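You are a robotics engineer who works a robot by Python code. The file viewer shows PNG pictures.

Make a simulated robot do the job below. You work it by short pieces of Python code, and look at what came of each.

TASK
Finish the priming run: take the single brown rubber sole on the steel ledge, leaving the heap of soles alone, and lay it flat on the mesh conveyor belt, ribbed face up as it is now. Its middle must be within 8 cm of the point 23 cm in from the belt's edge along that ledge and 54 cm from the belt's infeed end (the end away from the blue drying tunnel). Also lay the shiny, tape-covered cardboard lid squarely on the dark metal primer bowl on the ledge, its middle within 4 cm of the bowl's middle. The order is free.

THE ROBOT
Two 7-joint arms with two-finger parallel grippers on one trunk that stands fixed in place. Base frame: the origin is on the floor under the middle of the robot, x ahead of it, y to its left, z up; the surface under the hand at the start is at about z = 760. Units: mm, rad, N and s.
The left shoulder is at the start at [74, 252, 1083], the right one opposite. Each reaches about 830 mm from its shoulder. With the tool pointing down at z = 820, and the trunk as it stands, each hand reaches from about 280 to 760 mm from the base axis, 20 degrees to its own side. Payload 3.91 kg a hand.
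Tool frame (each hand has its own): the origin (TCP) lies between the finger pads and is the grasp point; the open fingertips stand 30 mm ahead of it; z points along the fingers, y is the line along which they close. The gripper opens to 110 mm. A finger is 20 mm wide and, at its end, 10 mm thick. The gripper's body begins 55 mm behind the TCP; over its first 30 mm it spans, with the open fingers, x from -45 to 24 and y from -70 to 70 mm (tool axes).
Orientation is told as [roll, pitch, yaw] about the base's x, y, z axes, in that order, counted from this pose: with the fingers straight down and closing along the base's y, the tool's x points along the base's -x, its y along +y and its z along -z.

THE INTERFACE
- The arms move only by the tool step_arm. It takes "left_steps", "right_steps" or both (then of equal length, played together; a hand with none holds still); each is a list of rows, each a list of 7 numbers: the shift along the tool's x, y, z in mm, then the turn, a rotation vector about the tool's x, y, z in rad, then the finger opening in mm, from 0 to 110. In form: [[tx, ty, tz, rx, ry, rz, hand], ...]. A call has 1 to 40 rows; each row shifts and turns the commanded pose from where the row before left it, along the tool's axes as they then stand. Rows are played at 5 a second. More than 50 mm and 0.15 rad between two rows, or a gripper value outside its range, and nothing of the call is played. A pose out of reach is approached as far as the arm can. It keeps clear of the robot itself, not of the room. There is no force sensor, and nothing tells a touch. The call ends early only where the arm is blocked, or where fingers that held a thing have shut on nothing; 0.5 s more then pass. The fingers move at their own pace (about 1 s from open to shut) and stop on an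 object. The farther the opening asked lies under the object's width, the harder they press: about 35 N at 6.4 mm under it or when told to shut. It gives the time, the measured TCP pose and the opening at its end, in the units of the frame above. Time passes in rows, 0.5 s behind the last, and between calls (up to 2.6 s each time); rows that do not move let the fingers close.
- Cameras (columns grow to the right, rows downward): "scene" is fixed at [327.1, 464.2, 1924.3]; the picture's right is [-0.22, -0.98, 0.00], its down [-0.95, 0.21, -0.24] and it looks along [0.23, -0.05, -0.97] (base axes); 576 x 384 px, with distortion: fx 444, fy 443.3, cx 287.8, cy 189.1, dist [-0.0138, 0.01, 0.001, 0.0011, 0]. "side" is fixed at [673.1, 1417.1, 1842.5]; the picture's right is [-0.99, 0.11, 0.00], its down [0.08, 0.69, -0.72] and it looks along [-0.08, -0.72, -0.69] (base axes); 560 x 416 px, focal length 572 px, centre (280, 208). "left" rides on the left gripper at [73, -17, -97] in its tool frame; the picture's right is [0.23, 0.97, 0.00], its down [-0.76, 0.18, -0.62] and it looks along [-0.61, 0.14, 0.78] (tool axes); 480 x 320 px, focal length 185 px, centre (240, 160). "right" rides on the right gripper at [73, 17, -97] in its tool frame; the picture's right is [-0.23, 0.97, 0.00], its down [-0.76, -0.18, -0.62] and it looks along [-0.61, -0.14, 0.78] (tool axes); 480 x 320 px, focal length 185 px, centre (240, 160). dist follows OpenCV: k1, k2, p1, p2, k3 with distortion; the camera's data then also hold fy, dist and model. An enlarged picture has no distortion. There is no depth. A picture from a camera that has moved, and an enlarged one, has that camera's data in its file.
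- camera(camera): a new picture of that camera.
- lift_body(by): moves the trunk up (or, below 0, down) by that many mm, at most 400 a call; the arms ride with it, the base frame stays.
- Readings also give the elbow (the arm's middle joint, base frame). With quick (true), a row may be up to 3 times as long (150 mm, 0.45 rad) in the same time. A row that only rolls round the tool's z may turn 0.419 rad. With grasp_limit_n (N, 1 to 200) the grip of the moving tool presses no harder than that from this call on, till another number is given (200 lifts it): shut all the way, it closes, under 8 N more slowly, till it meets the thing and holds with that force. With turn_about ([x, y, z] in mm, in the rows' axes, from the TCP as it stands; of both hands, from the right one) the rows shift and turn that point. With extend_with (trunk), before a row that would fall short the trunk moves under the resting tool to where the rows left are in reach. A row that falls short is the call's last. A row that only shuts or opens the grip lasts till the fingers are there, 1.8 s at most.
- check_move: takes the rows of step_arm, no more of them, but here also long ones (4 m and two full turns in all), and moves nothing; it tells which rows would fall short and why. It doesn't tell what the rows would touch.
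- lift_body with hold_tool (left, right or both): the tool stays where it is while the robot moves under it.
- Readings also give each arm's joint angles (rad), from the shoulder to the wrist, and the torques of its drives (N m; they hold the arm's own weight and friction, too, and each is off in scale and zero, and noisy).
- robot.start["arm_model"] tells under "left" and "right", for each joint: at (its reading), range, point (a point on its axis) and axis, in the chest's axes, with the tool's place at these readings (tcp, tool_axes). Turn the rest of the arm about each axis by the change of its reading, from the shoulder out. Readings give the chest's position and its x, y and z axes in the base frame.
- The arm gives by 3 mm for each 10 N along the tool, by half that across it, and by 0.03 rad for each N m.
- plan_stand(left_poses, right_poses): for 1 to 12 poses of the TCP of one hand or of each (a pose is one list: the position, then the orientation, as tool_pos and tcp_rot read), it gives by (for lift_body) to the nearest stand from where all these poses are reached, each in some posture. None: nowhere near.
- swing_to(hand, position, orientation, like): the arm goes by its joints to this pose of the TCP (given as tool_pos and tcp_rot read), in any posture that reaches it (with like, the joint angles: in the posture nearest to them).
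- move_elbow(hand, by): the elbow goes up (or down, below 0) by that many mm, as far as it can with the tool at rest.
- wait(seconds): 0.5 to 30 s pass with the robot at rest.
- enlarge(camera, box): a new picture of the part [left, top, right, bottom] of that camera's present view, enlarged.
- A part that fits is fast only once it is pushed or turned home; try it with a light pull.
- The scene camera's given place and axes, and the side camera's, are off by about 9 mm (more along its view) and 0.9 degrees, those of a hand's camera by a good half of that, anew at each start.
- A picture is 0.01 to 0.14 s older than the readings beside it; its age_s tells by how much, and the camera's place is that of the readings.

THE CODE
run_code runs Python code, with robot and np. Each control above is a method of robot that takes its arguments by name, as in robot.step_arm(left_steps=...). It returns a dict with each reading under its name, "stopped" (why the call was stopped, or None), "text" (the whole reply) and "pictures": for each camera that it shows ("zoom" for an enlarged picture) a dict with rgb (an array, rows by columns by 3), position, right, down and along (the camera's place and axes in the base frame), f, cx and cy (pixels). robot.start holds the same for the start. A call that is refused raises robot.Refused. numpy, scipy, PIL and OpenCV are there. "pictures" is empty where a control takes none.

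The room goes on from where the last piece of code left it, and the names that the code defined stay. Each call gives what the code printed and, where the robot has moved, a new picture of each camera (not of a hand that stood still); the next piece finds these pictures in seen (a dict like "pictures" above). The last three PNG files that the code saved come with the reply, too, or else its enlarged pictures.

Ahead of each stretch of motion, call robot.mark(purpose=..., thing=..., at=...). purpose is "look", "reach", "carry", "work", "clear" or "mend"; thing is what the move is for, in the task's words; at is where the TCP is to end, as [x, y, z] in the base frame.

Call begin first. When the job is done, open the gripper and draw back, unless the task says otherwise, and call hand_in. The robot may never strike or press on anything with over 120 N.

Request:
begin()

```text
The code runs in /workdir/runs/start0.
time_s: 0.0
left_tool_pos: [364.7, 442.2, 1062.0]
left_tcp_rot: [0.001, -0.002, 0.002]
left_finger_gap: 110.1
left_joint angles: [0.723, 2.018, 0.063, 2.046, 2.077, -1.587, 0.454]
left_joint torques: [6.75, 14.23, 6.4, -4.03, 0.01, -0.08, -0.09]
left_elbow: [77.6, 552.7, 1231.9]
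right_tool_pos: [365.6, 14.3, 1038.2]
right_tcp_rot: [0.002, 0.001, -0.003]
right_finger_gap: 110.2
right_joint angles: [2.365, 0.195, -1.367, 1.904, -1.25, 1.719, -1.381]
right_joint torques: [14.33, 2.32, 7.57, -1.84, -0.1, 0.1, 0.02]
right_elbow: [395.1, -289.2, 1171.1]
trunk travel left (down, up): [-347.0, 167.0]
chest position: [57.3, 0.1, 1093.2]
chest axes: [[0.8578, 0.0, -0.514], [0.0, 1.0, 0.0], [0.514, 0.0, 0.8578]]
at 0 s; pictures: scene, right, left, side
```

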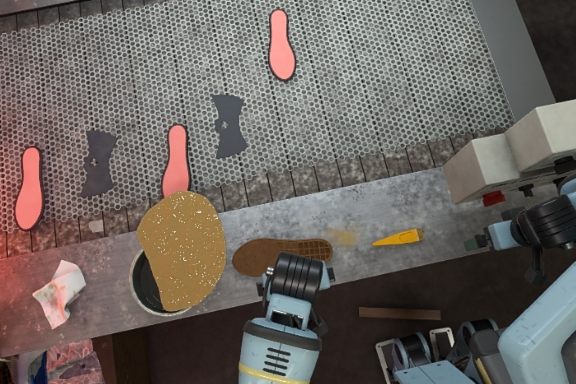

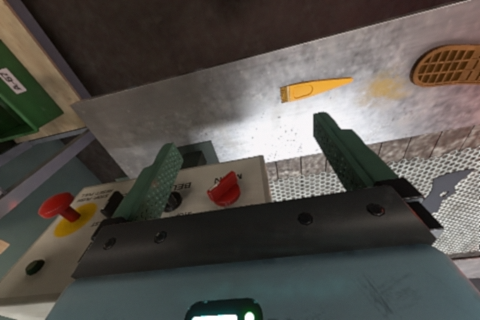

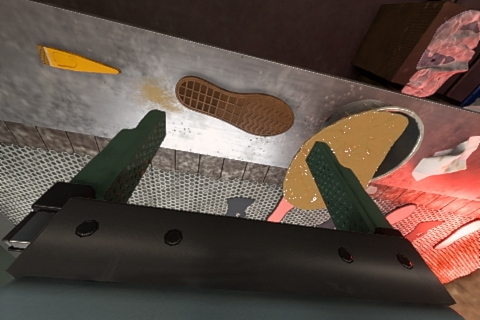

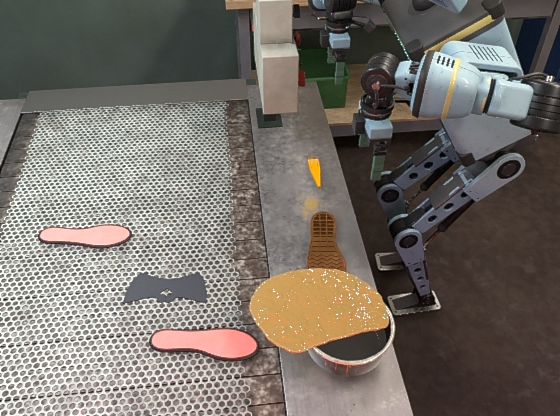

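```python
from PIL import Image
import cv2
S=robot.start
print(S.keys())
print(S['arm_model'])
for k,p in S['pictures'].items():
    print(k,{a:b for a,b in p.items() if a!='rgb'})
def save(p,name,scale=1):
    im=Image.fromarray(p['rgb'])
    if scale!=1: im=im.resize((int(im.width*scale),int(im.height*scale)),Image.LANCZOS)
    im.save(name)
save(S['pictures']['scene'],'scene.png',2.5)
save(S['pictures']['side'],'side.png',2.5)
save(S['pictures']['left'],'left.png',2.5)
```

```text
dict_keys(['stopped', 'text', 'time_s', 'left_tool_pos', 'left_tcp_rot', 'left_finger_gap', 'left_joint angles', 'left_joint torques', 'left_elbow', 'right_tool_pos', 'right_tcp_rot', 'right_finger_gap', 'right_joint angles', 'right_joint torques', 'right_elbow', 'trunk travel left (down, up)', 'chest position', 'chest axes', 'pictures', 'arm_model'])
{'left': {'at': [0.72344, 2.01708, 0.06213, 2.04605, 2.07747, -1.5865, 0.45361], 'range': [[-1.15192, 2.96706], [-0.40143, 2.56563], [-2.56563, 2.56563], [0.03491, 2.51327], [-2.86234, 2.86234], [-2.00713, 2.00713], [-3.00197, 3.00197]], 'point': [[20.0, 182.0, 0.0], [20.0, 252.0, 0.0], [-8.5, 342.1, 32.3], [-53.7, 551.4, 128.7], [23.4, 532.2, 193.9], [182.8, 441.0, 293.5], [211.1, 441.0, 246.3]], 'axis': [[0.0, -1.0, 0.0], [0.7496, 0.0, 0.6619], [0.2857, -0.9021, -0.3235], [0.6425, 0.4308, -0.6338], [-0.763, 0.4365, -0.4768], [-0.374, -0.8997, -0.2251], [-0.5152, -0.0003, 0.8571]], 'slides': [False, False, False, False, False, False, False], 'tcp': [280.7, 441.1, 130.6], 'tool_axes': [[-0.8571, -0.0019, -0.5152], [-0.0018, 1.0, -0.0007], [0.5152, 0.0003, -0.8571]]}, 'right': {'at': [2.36527, 0.196, -1.36712, 1.90415, -1.24966, 1.7188, -1.3809], 'range': [[-1.15192, 2.96706], [-0.40143, 2.56563], [-2.56563, 2.56563], [0.03491, 2.51327], [-2.86234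, 2.86234], [-2.00713, 2.00713], [-3.00197, 3.00197]], 'point': [[20.0, -182.0, 0.0], [20.0, -252.0, 0.0], [88.6, -271.4, 69.9], [248.4, -288.0, 241.2], [244.7, -188.6, 267.1], [195.6, 14.3, 274.1], [223.9, 14.4, 226.9]], 'axis': [[0.0, -1.0, 0.0], [0.7135, 0.0, -0.7006], [0.6872, -0.1948, 0.6998], [-0.7264, -0.1984, 0.6581], [-0.235, 0.9714, 0.0335], [-0.8422, -0.1863, -0.506], [0.5147, 0.0022, -0.8574]], 'slides': [False, False, False, False, False, False, False], 'tcp': [293.4, 14.7, 111.2], 'tool_axes': [[-0.8574, 0.0025, -0.5147], [0.001, 1.0, 0.0031], [0.5147, 0.0022, -0.8574]]}}
scene {'position': array([ 327.1,  464.2, 1924.3]), 'right': array([-0.2183, -0.9759,  0.    ]), 'down': array([-0.9473,  0.2119, -0.2401]), 'along': array([ 0.2343, -0.0524, -0.9707]), 'f': 444.0, 'cx': 287.8, 'cy': 189.1, 'fy': 443.3, 'dist': array([-0.0138,  0.01  ,  0.001 ,  0.0011,  0.    ]), 'model': 'radial', 'age_s': 0.091}
right {'position': array([ 291.4,   31.8, 1135.5]), 'right': array([0.2289, 0.9735, 0.0024]), 'down': array([ 0.7607, -0.1803,  0.6235]), 'along': array([ 0.6074, -0.1409, -0.7818]), 'f': 184.6, 'cx': 240.0, 'cy': 160.0, 'age_s': 0.095}
left {'position': array([ 291.4,  423.6, 1158.6]), 'right': array([-2.304e-01,  9.731e-01, -5.000e-04]), 'down': array([0.7604, 0.1804, 0.6239]), 'along': array([ 0.6071,  0.1434, -0.7816]), 'f': 184.6, 'cx': 240.0, 'cy': 160.0, 'age_s': 0.096}
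side {'position': array([ 673.1, 1417.1, 1842.5]), 'right': array([-0.9938,  0.111 ,  0.    ]), 'down': array([ 0.0769,  0.6886, -0.721 ]), 'along': array([-0.0801, -0.7166, -0.6929]), 'f': 571.5, 'cx': 280.0, 'cy': 208.0, 'age_s': 0.1}
at 0 s; pictures: scene.png, side.png, left.png
```

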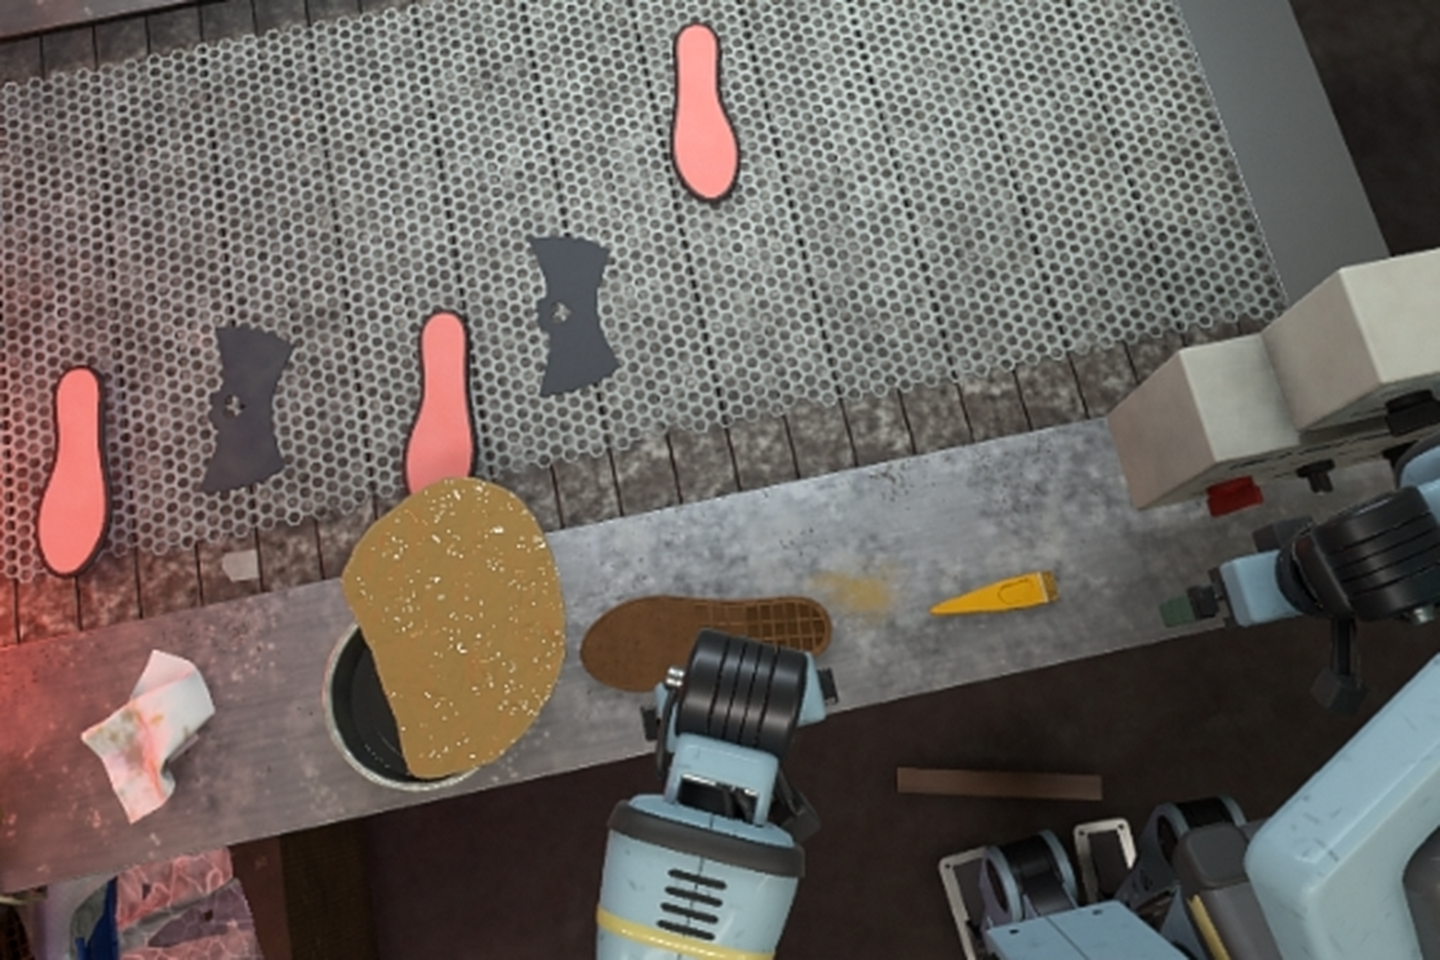

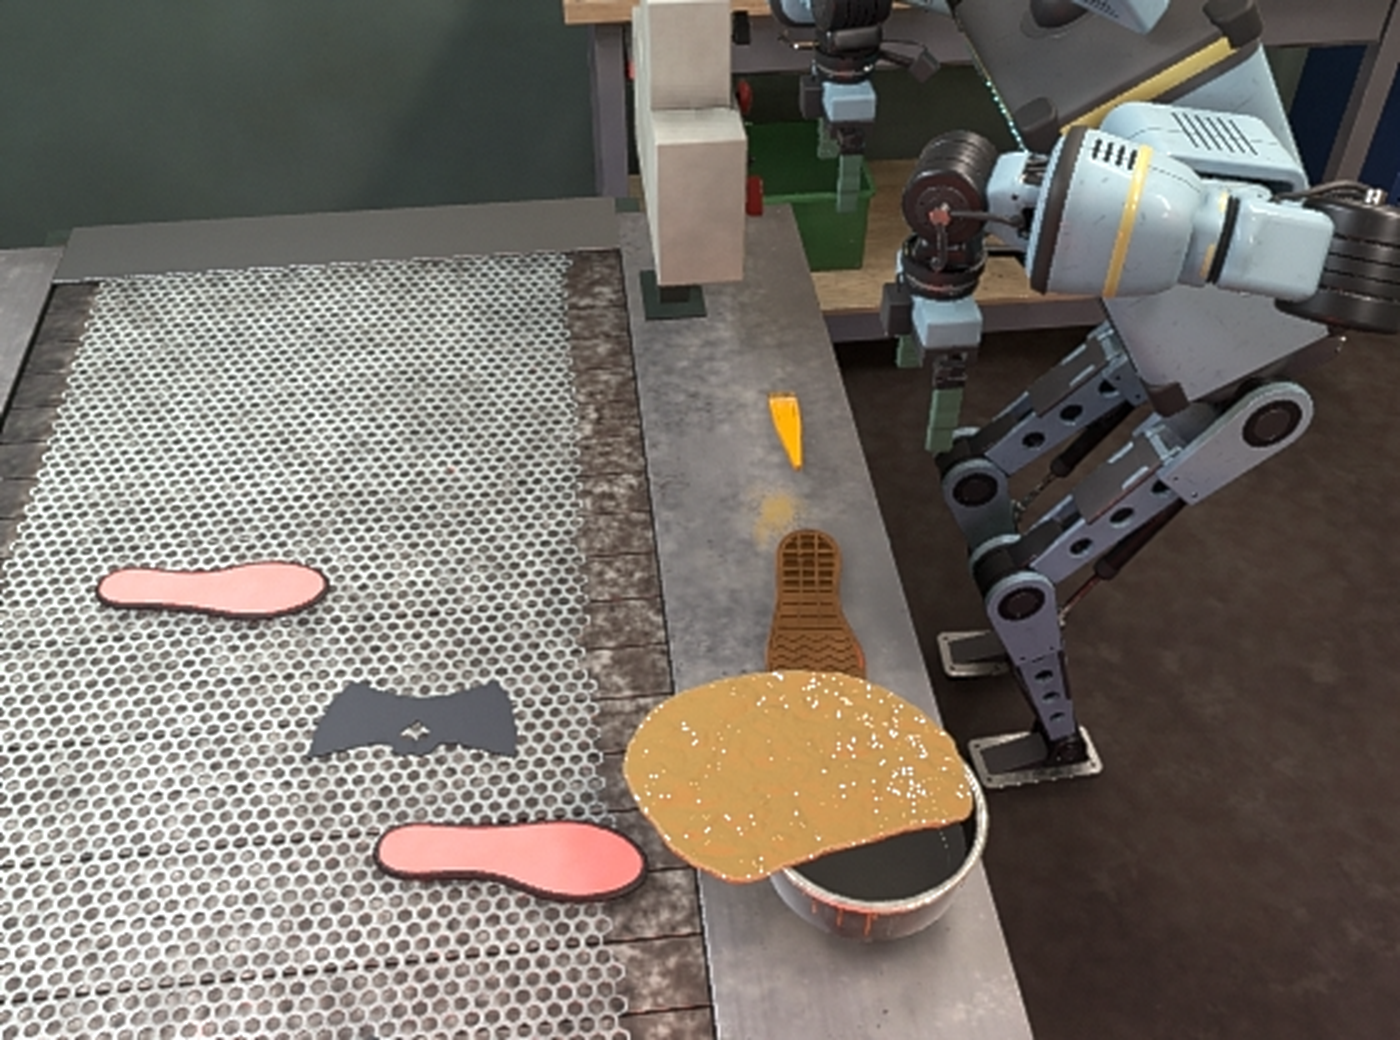

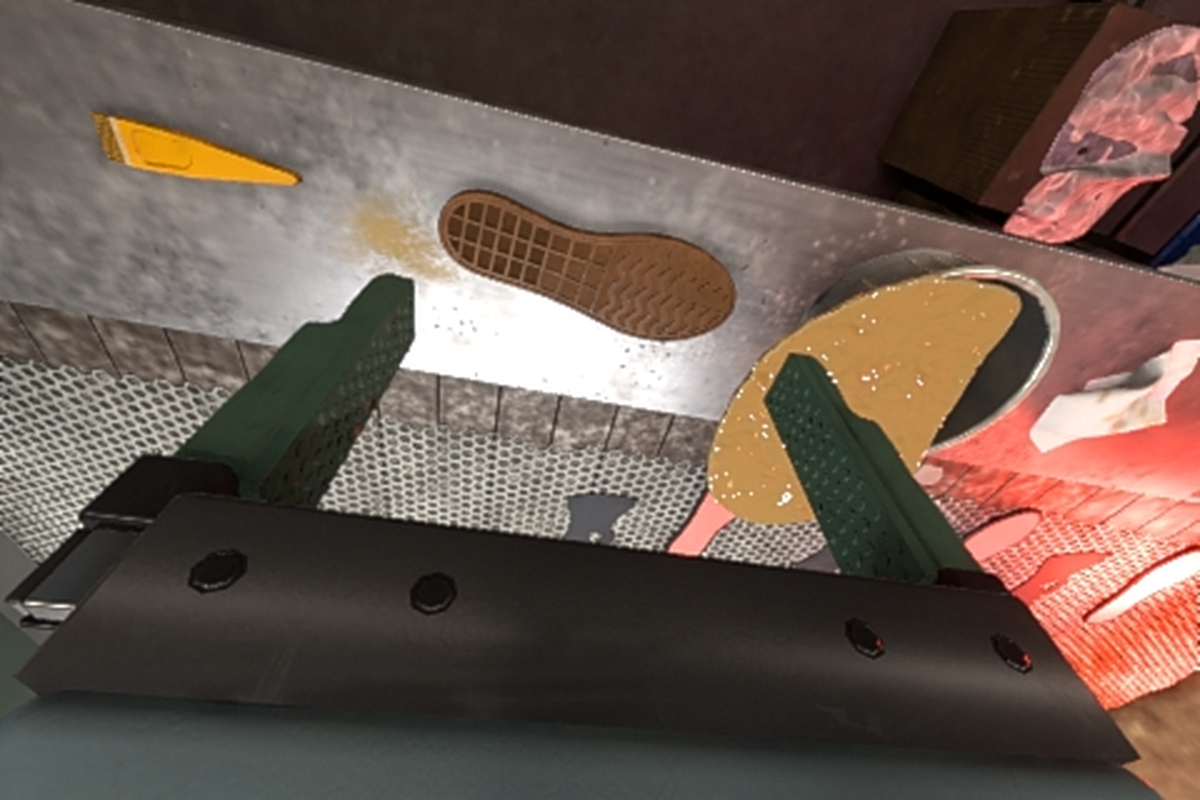

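```python
Z={}
def zoom(cam,box,name,scale=1):
    r=robot.enlarge(camera=cam,box=box)
    p=r['pictures']['zoom']; Z[name]=p
    print(name,p['rgb'].shape,{a:b for a,b in p.items() if a!='rgb'})
    save(p,name+'.png',scale)
    return p
zoom('scene',[110,180,260,330],'sc_lid',2)
zoom('side',[240,245,410,395],'si_lid',2)
zoom('left',[270,85,440,225],'le_lid',2)
```

```text
sc_lid (384, 576, 3) {'position': array([ 327.1,  464.2, 1924.3]), 'right': array([-0.2183, -0.9759,  0.    ]), 'down': array([-0.9473,  0.2119, -0.2401]), 'along': array([ 0.2343, -0.0524, -0.9707]), 'f': 1131.2, 'cx': 550.7, 'cy': 23.4, 'age_s': 0.091}
si_lid (416, 560, 3) {'position': array([ 673.1, 1417.1, 1842.5]), 'right': array([-0.9938,  0.111 ,  0.    ]), 'down': array([ 0.0769,  0.6886, -0.721 ]), 'along': array([-0.0801, -0.7166, -0.6929]), 'f': 1584.9, 'cx': 155.2, 'cy': -102.6, 'age_s': 0.1}
le_lid (320, 480, 3) {'position': array([ 291.4,  423.6, 1158.6]), 'right': array([-2.304e-01,  9.731e-01, -5.000e-04]), 'down': array([0.7604, 0.1804, 0.6239]), 'along': array([ 0.6071,  0.1434, -0.7816]), 'f': 421.9, 'cx': -22.9, 'cy': 171.4, 'age_s': 0.096}
at 0 s; pictures: sc_lid.png, si_lid.png, le_lid.png
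```

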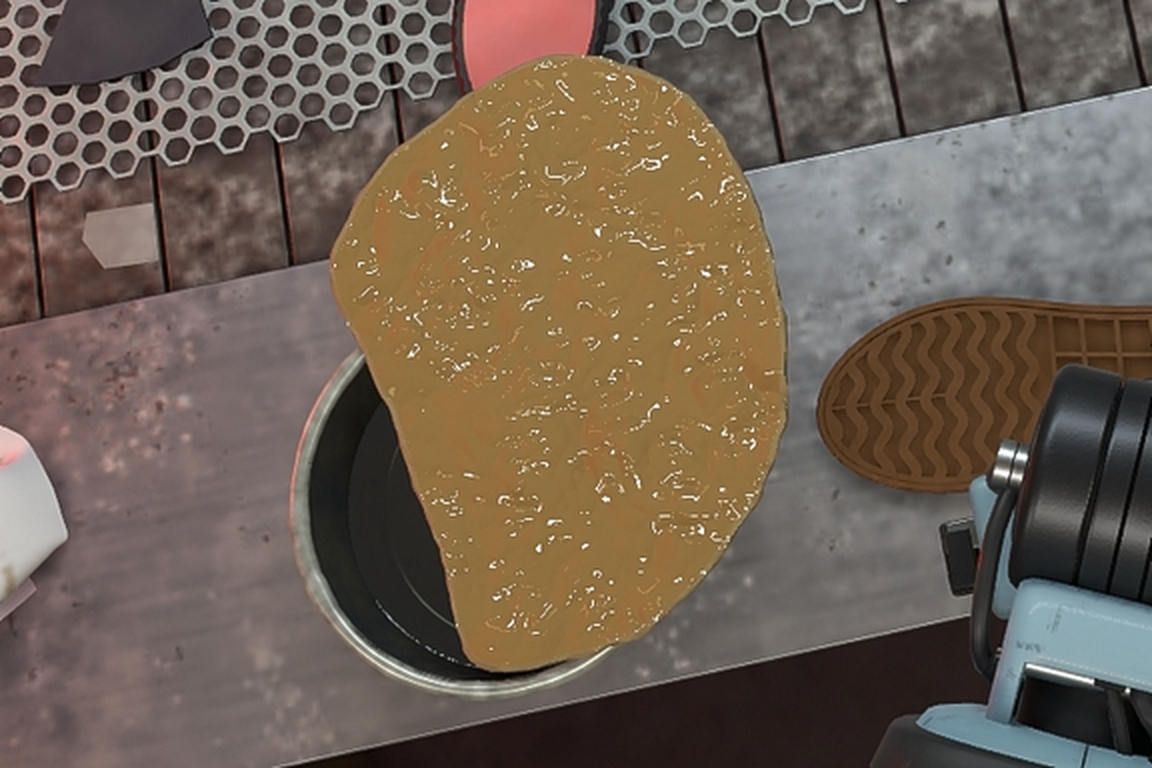

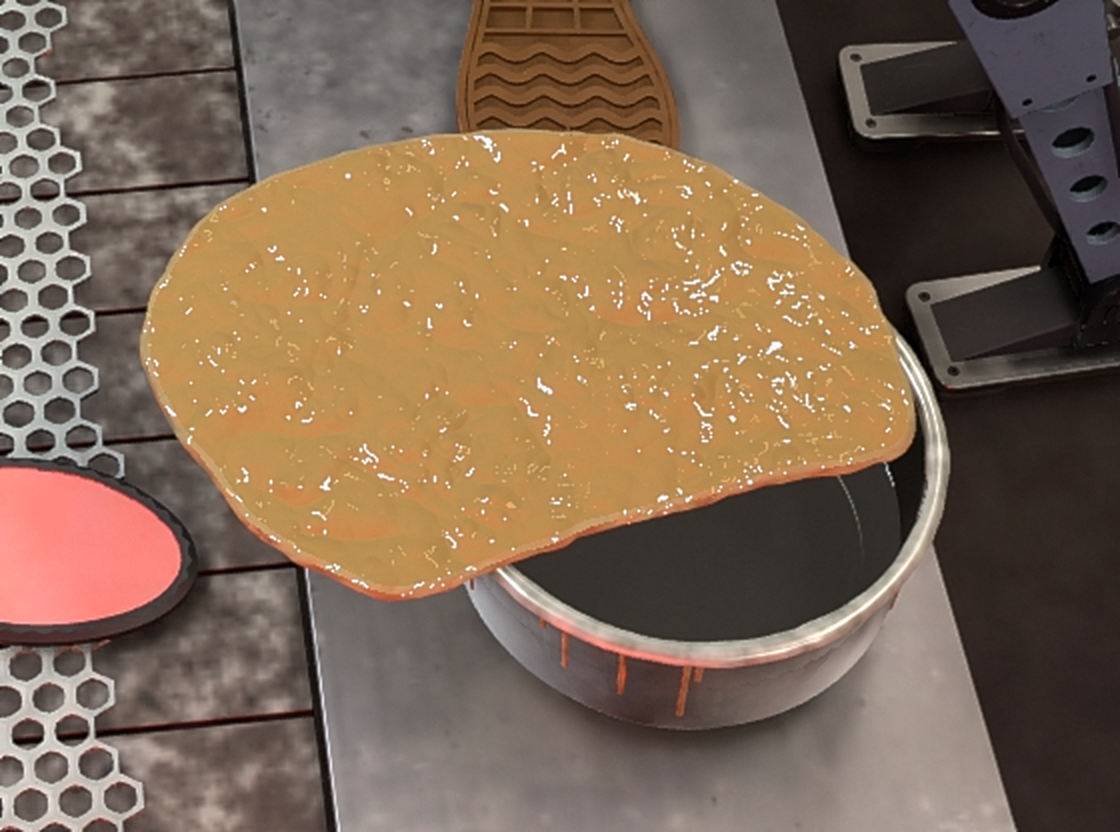

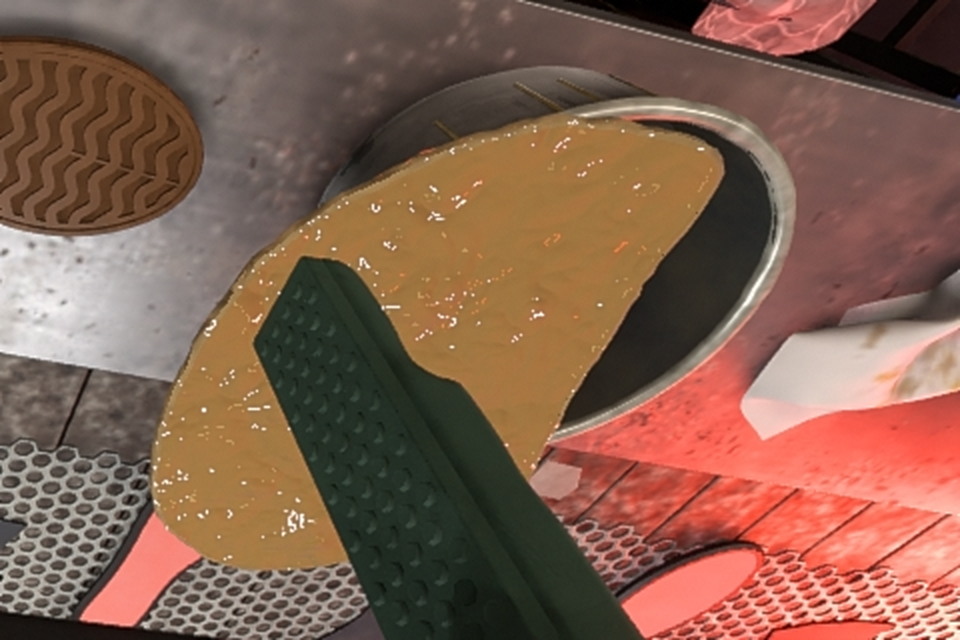

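```python
def ray(p,u,v):
    f=p['f']; fy=p.get('fy',f)
    if 'dist' in p and p['dist'] is not None:
        K=np.array([[f,0,p['cx']],[0,fy,p['cy']],[0,0,1.]])
        x,y=cv2.undistortPoints(np.array([[[u,v]]],float),K,np.array(p['dist']))[0,0]
    else:
        x=(u-p['cx'])/f; y=(v-p['cy'])/fy
    d=x*np.array(p['right'])+y*np.array(p['down'])+np.array(p['along'])
    return np.array(p['position'],float),d/np.linalg.norm(d)
def onz(p,u,v,z):
    o,d=ray(p,u,v); return o+d*(z-o[2])/d[2]
def tri(obs):
    A=np.zeros((3,3));b=np.zeros(3);rs=[]
    for p,u,v in obs:
        o,d=ray(p,u,v);M=np.eye(3)-np.outer(d,d);A+=M;b+=M@o;rs.append((o,M))
    X=np.linalg.solve(A,b)
    return X,[round(float(np.linalg.norm(M@(X-o))),1) for o,M in rs]
def proj(p,X):
    X=np.atleast_2d(X)-np.array(p['position'])
    z=X@np.array(p['along']);x=X@np.array(p['right'])/z;y=X@np.array(p['down'])/z
    if 'dist' in p and p['dist'] is not None:
        k1,k2,p1,p2,k3=p['dist'];r2=x*x+y*y;rad=1+k1*r2+k2*r2*r2+k3*r2**3
        x,y=x*rad+2*p1*x*y+p2*(r2+2*x*x),y*rad+p1*(r2+2*y*y)+2*p2*x*y
    return np.stack([p['cx']+p['f']*x,p['cy']+p.get('fy',p['f'])*y],1)
np.set_printoptions(precision=1,suppress=True)
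zoom('scene',[220,190,440,300],'sc_sole',2)
zoom('side',[250,140,390,290],'si_sole',2)
zoom('left',[160,55,310,155],'le_sole',2)
```

```text
sc_sole (384, 576, 3) {'position': array([ 327.1,  464.2, 1924.3]), 'right': array([-0.2, -1. ,  0. ]), 'down': array([-0.9,  0.2, -0.2]), 'along': array([ 0.2, -0.1, -1. ]), 'f': 1161.3, 'cx': 177.6, 'cy': 45.5, 'age_s': 0.091}
si_sole (416, 560, 3) {'position': array([ 673.1, 1417.1, 1842.5]), 'right': array([-1. ,  0.1,  0. ]), 'down': array([ 0.1,  0.7, -0.7]), 'along': array([-0.1, -0.7, -0.7]), 'f': 1584.9, 'cx': 169.1, 'cy': 188.6, 'age_s': 0.1}
le_sole (320, 480, 3) {'position': array([ 291.4,  423.6, 1158.6]), 'right': array([-0.2,  1. , -0. ]), 'down': array([0.8, 0.2, 0.6]), 'along': array([ 0.6,  0.1, -0.8]), 'f': 590.7, 'cx': 256.0, 'cy': 336.0, 'age_s': 0.096}
at 0 s; pictures: sc_sole.png, si_sole.png, le_sole.png
```

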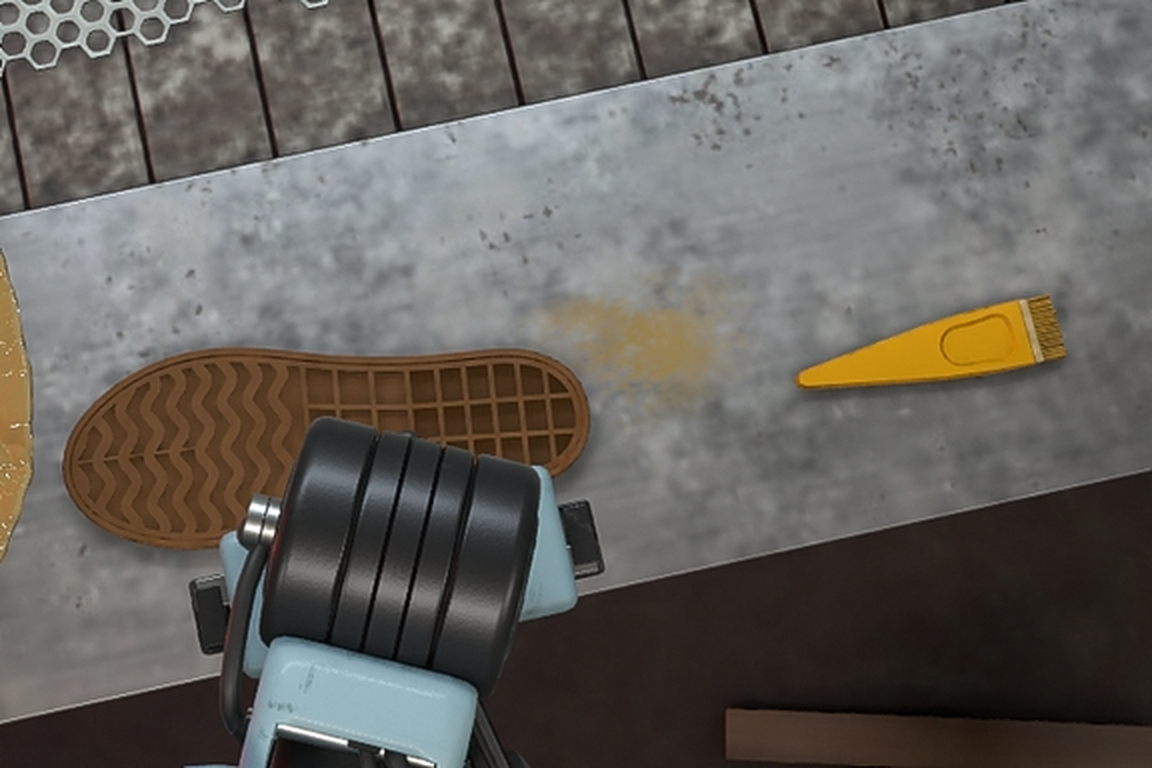

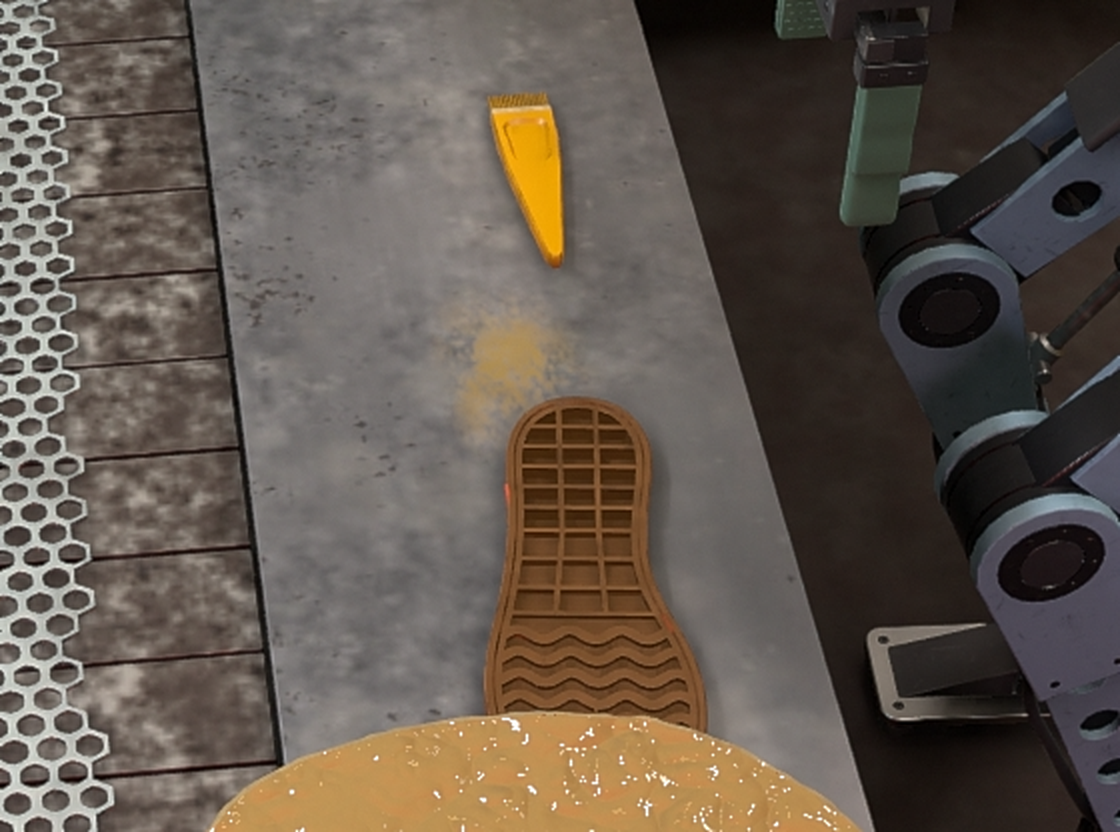

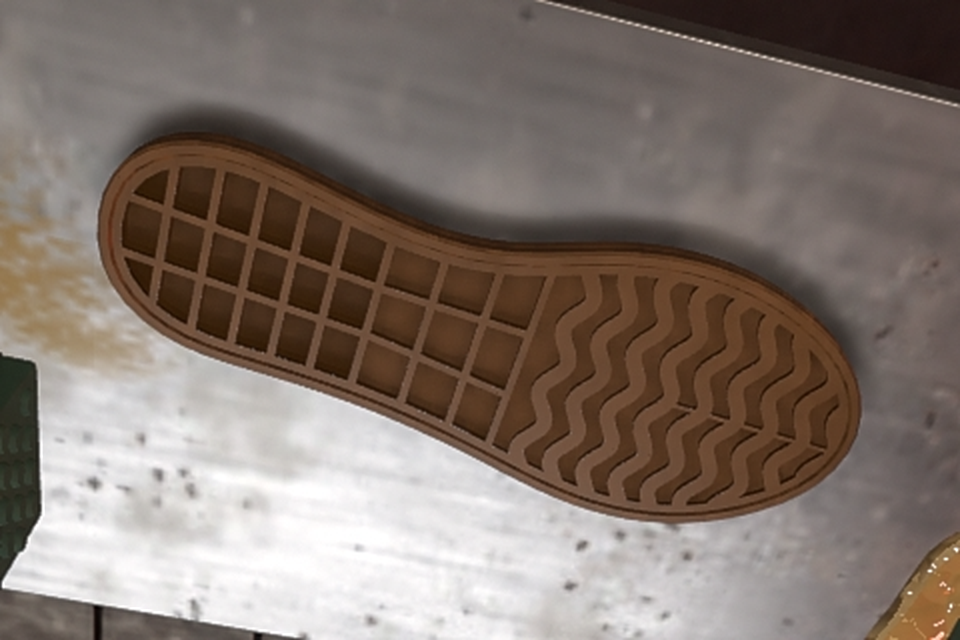

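```python
zoom('scene',[380,0,576,200],'sc_end',2)
zoom('side',[170,50,350,200],'si_end',2)
zoom('right',[260,20,480,200],'ri_sole',2)
```

```text
sc_end (384, 576, 3) {'position': array([ 327.1,  464.2, 1924.3]), 'right': array([-0.2, -1. ,  0. ]), 'down': array([-0.9,  0.2, -0.2]), 'along': array([ 0.2, -0.1, -1. ]), 'f': 846.9, 'cx': 9.1, 'cy': 363.1, 'age_s': 0.091}
si_end (416, 560, 3) {'position': array([ 673.1, 1417.1, 1842.5]), 'right': array([-1. ,  0.1,  0. ]), 'down': array([ 0.1,  0.7, -0.7]), 'along': array([-0.1, -0.7, -0.7]), 'f': 1584.9, 'cx': 335.5, 'cy': 438.2, 'age_s': 0.1}
ri_sole (320, 480, 3) {'position': array([ 291.4,   31.8, 1135.5]), 'right': array([0.2, 1. , 0. ]), 'down': array([ 0.8, -0.2,  0.6]), 'along': array([ 0.6, -0.1, -0.8]), 'f': 328.2, 'cx': 53.3, 'cy': 248.9, 'age_s': 0.095}
at 0 s; pictures: sc_end.png, si_end.png, ri_sole.png
```

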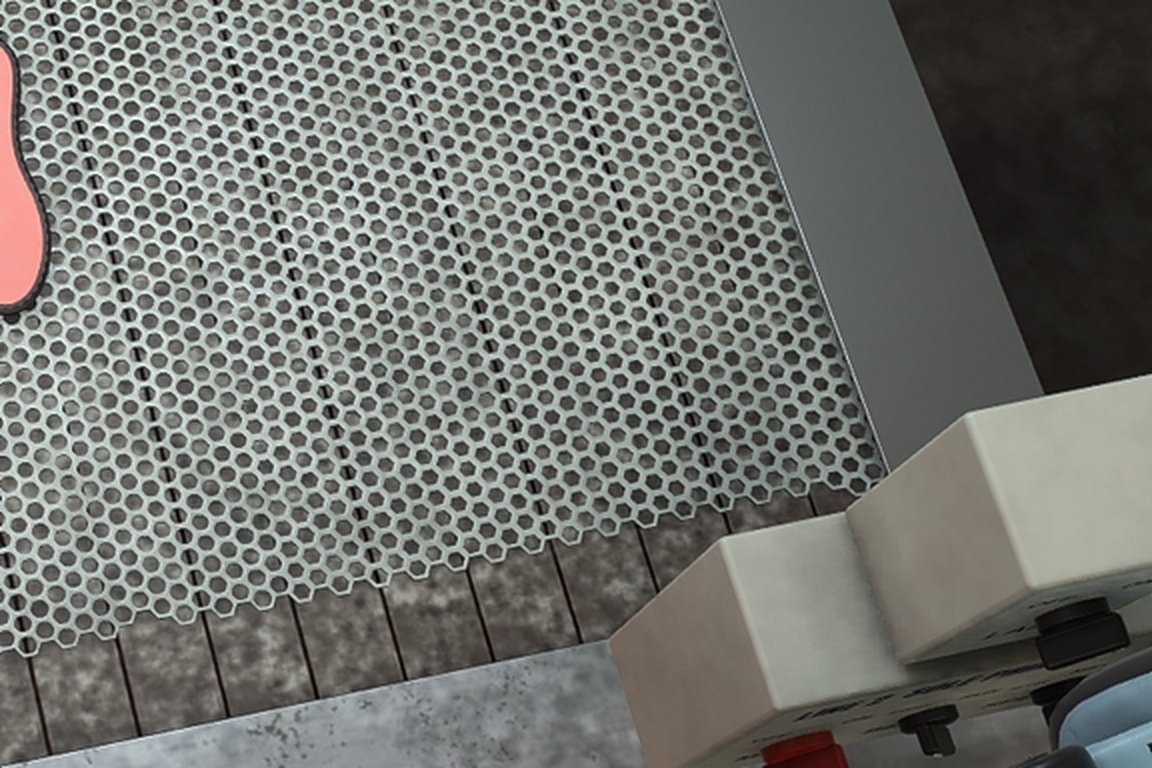

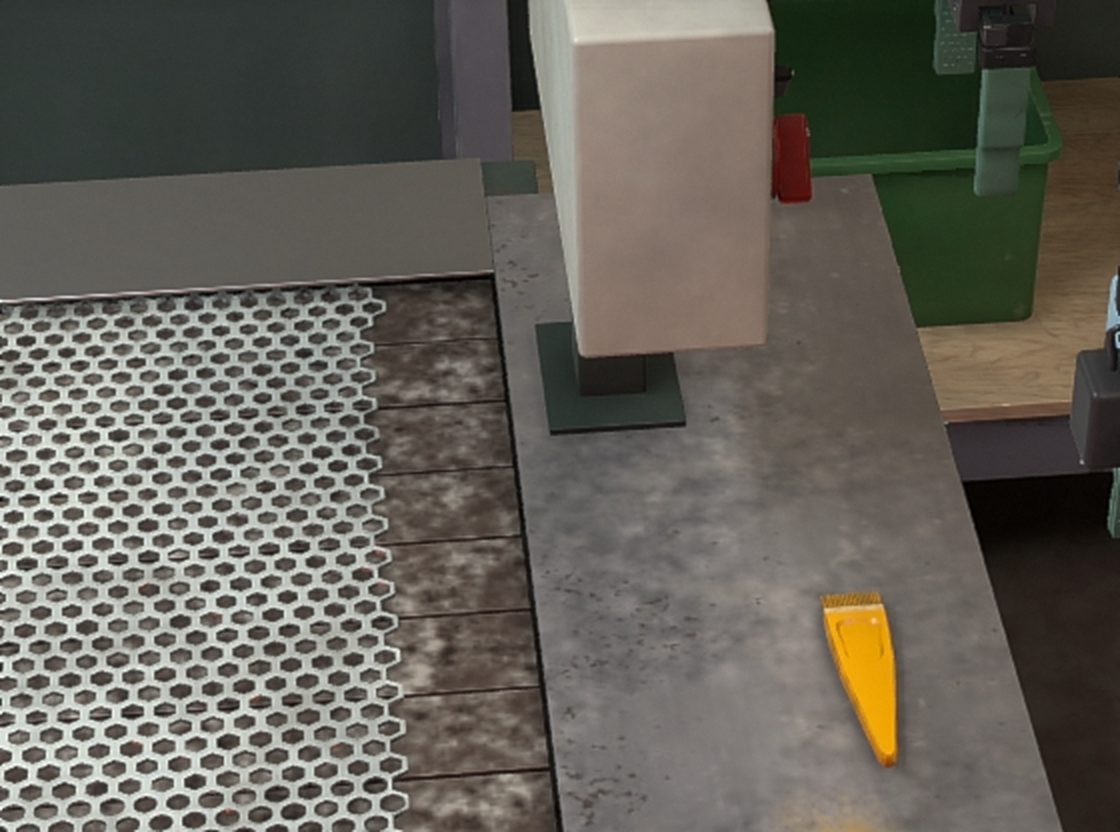

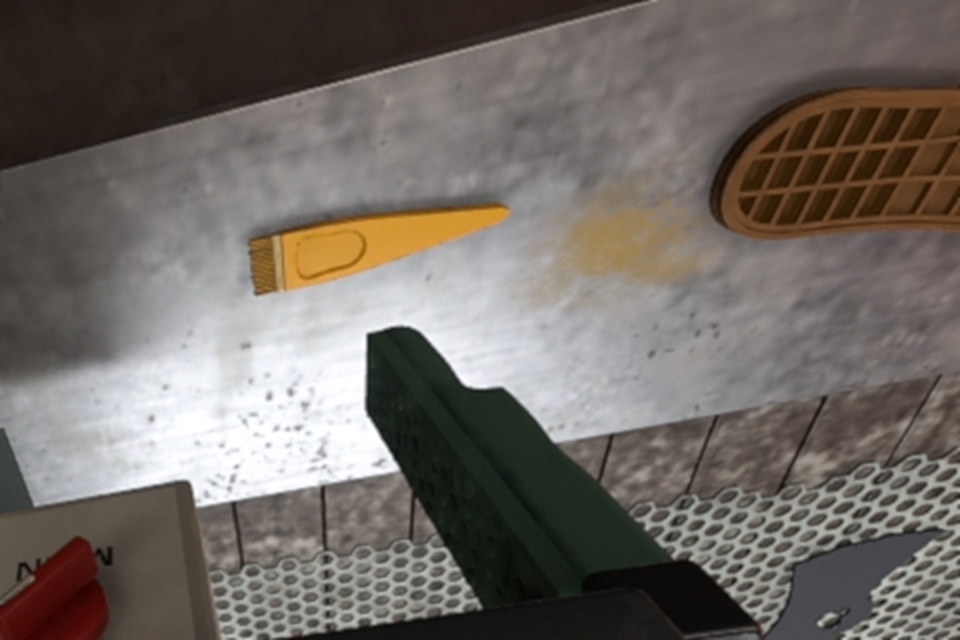

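```python
P=S['pictures']
def o(n,u,v,s=2):
    return (Z[n] if n in Z else P[n],u/s,v/s)
pts={
'brush_tip':[o('sc_sole',797,380),o('si_sole',556,264),o('ri_sole',508,210),o('left',301,180,2.5)],
'brush_far':[o('sc_sole',1049,295),o('si_sole',488,96),o('ri_sole',256,295),o('left',107,158,2.5)],
'brush_near':[o('sc_sole',1067,356),o('si_sole',546,94),o('ri_sole',249,240),o('left',94,113,2.5)],
'g1far':[o('sc_sole',547,396),o('si_sole',560,427),o('le_sole',158,262)],
'g1near':[o('sc_sole',549,431),o('si_sole',596,427),o('le_sole',167,211)],
'g9far':[o('sc_sole',302,367),o('si_sole',510,615),o('le_sole',491,443)],
'toe':[o('sc_sole',78,462),o('le_sole',826,450)],
'lid_c1':[o('sc_lid',331,265),o('si_lid',395,594)],
'lid_c2':[o('sc_lid',474,664),o('si_lid',908,445),o('le_lid',722,155)],
}
for k,v in pts.items():
    print(k,*tri(v))
    z=tri(v)[0][2]
    print('    ',[onz(*a,z) for a in v])
print('edges z760')
for a in [o('sc_sole',0,216),o('sc_sole',1020,0),o('sc_sole',0,722),o('sc_sole',1152,469),o('sc_end',718,0),o('sc_end',888,470),o('sc_end',890,0),o('sc_end',1043,390),o('sc_end',30,655),o('sc_end',760,502),
          o('si_end',494,273),o('si_end',0,300),o('si_end',480,158),o('si_end',560,830),o('si_end',872,175),o('si_end',1058,830),o('si_end',385,305),o('si_end',408,800),
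          o('le_sole',540,0),o('le_sole',960,104),o('le_sole',0,588),o('le_sole',290,638),o('ri_sole',0,171),o('ri_sole',650,2),o('ri_sole',200,507),o('ri_sole',940,374)]:
    print(onz(*a,760))
```

```text
brush_tip [427.9 219.5 764.1] [14.0, 8.0, 8.8, 8.0]
     [array([413.9, 218.8, 764.1]), array([428.8, 231.4, 764.1]), array([437.3, 219.8, 764.1]), array([435.4, 214. , 764.1])]
brush_far [442.1  85.  769.9] [14.9, 9.5, 8.3, 9.3]
     [array([427.1,  85.6, 769.9]), array([444.8,  99.8, 769.9]), array([450.7,  83. , 769.9]), array([450.8,  76.1, 769.9])]
brush_near [411.4  84.5 767.3] [15.5, 8.7, 8.5, 9.9]
     [array([395.9,  84.8, 767.3]), array([412.8,  98.3, 767.3]), array([420. ,  82.4, 767.3]), array([420.9,  76.9, 767.3])]
g1far [443.7 343.3 765.1] [10.3, 4.5, 9.7]
     [array([433.4, 342.6, 765.1]), array([446. , 349.2, 765.1]), array([454. , 340.5, 765.1])]
g1near [426.5 345.7 765.1] [10.2, 4.2, 9.6]
     [array([416.3, 345.7, 765.1]), array([428.7, 351.1, 765.1]), array([436.4, 342.5, 765.1])]
g9far [484.6 461.9 764.7] [10.9, 4.6, 8.2]
     [array([474.2, 458.6, 764.7]), array([488.1, 466.4, 764.7]), array([493.8, 463.4, 764.7])]
toe [450.  571.5 801.5] [2.3, 2.3]
     [array([448.4, 573.2, 801.5]), array([451.5, 569.8, 801.5])]
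lid_c1 [569.2 793.7 830.8] [3.2, 3.2]
     [array([566.2, 794.7, 830.8]), array([572.2, 792.5, 830.8])]
lid_c2 [369.1 756.1 843.3] [5.5, 4.8, 4.1]
     [array([365.1, 752.2, 843.3]), array([374. , 758.2, 843.3]), array([369.5, 762.1, 843.3])]
edges z760
[583.6 592.3 760. ]
[580.2  52.4 760. ]
[338.7 637.7 760. ]
[333.1  57.5 760. ]
[1065.4 -269.   760. ]
[ 657.9 -265.5  760. ]
[1035.6 -401.9  760. ]
[ 693.2 -399.7  760. ]
[657.5 381.7 760. ]
[ 654.6 -165.5  760. ]
[ 596.6 -246.4  760. ]
[ 897.2 -250.2  760. ]
[ 596.1 -380.7  760. ]
[599.4 258.1 760. ]
[ 348.1 -332.3  760. ]
[351.8 285.8 760. ]
[ 664.8 -218.9  760. ]
[673.9 227.4 760. ]
[350.7 446.  760. ]
[348.2 580.5 760. ]
[606.6 283.1 760. ]
[604.8 401.3 760. ]
[357.2 -40.1 760. ]
[358.1 272.3 760. ]
[607.6  29.4 760. ]
[607.5 504.8 760. ]
at 0 s; pictures: none, as the robot has not moved
```

```python
def draw(p,X,name,s=2,col=(255,0,0),lines=False):
    im=cv2.resize(p['rgb'],None,fx=s,fy=s,interpolation=cv2.INTER_CUBIC).copy()
    uv=proj(p,np.array(X))*s
    for u,v in uv:
        if abs(u)<1e4 and abs(v)<1e4: cv2.circle(im,(int(round(u)),int(round(v))),2,col,-1)
    Image.fromarray(im).save(name)
    return uv
from scipy.spatial.transform import Rotation as Rot
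R0=np.diag([-1.,1,-1])
def Rof(rpy): return Rot.from_euler('xyz',rpy).as_matrix()@R0
def rpyof(R): return Rot.from_matrix(R@R0.T).as_euler('xyz')
def tips(r,h):
    R=Rof(r[h+'_tcp_rot']);t=np.array(r[h+'_tool_pos']);g=r[h+'_finger_gap']/2
    return np.array([t+R@np.array([x,sy*(g+dy),30]) for sy in(1,-1) for dy in (0,10) for x in(10,-10)])
zoom('side',[335,110,425,190],'si_lf',2)
print(draw(Z['si_lf'],tips(S,'left'),'si_lf.png'))
zoom('side',[295,20,385,100],'si_rf',2)
print(draw(Z['si_rf'],tips(S,'right'),'si_rf.png'))
zoom('scene',[450,200,560,290],'sc_rf',2)
print(draw(Z['sc_rf'],tips(S,'right'),'sc_rf.png'))
```

```text
si_lf (416, 560, 3) {'position': array([ 673.1, 1417.1, 1842.5]), 'right': array([-1. ,  0.1,  0. ]), 'down': array([ 0.1,  0.7, -0.7]), 'along': array([-0.1, -0.7, -0.7]), 'f': 2971.7, 'cx': -240.0, 'cy': 509.6, 'age_s': 0.1}
[[542.4 668.5]
 [448.8 675.3]
 [553.7 699.4]
 [459.6 706.4]
 [425.7 349.8]
 [337.6 355.8]
 [415.7 322.7]
 [328.1 328.7]]
si_rf (416, 560, 3) {'position': array([ 673.1, 1417.1, 1842.5]), 'right': array([-1. ,  0.1,  0. ]), 'down': array([ 0.1,  0.7, -0.7]), 'along': array([-0.1, -0.7, -0.7]), 'f': 2971.7, 'cx': -32.0, 'cy': 977.6, 'age_s': 0.1}
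[[564.1 626. ]
 [489.3 630.4]
 [571.  646. ]
 [495.9 650.5]
 [491.  416.7]
 [419.7 420.7]
 [484.7 398.7]
 [413.7 402.6]]
sc_rf (384, 576, 3) {'position': array([ 327.1,  464.2, 1924.3]), 'right': array([-0.2, -1. ,  0. ]), 'down': array([-0.9,  0.2, -0.2]), 'along': array([ 0.2, -0.1, -1. ]), 'f': 1888.1, 'cx': -636.8, 'cy': -46.1, 'age_s': 0.091}
[[287.7 357.6]
 [262.1 277.6]
 [248.3 366.4]
 [222.9 286.3]
 [718.2 260.6]
 [690.6 181.6]
 [757.  251.8]
 [729.2 172.9]]
at 0 s; pictures: si_lf.png, si_rf.png, sc_rf.png
```

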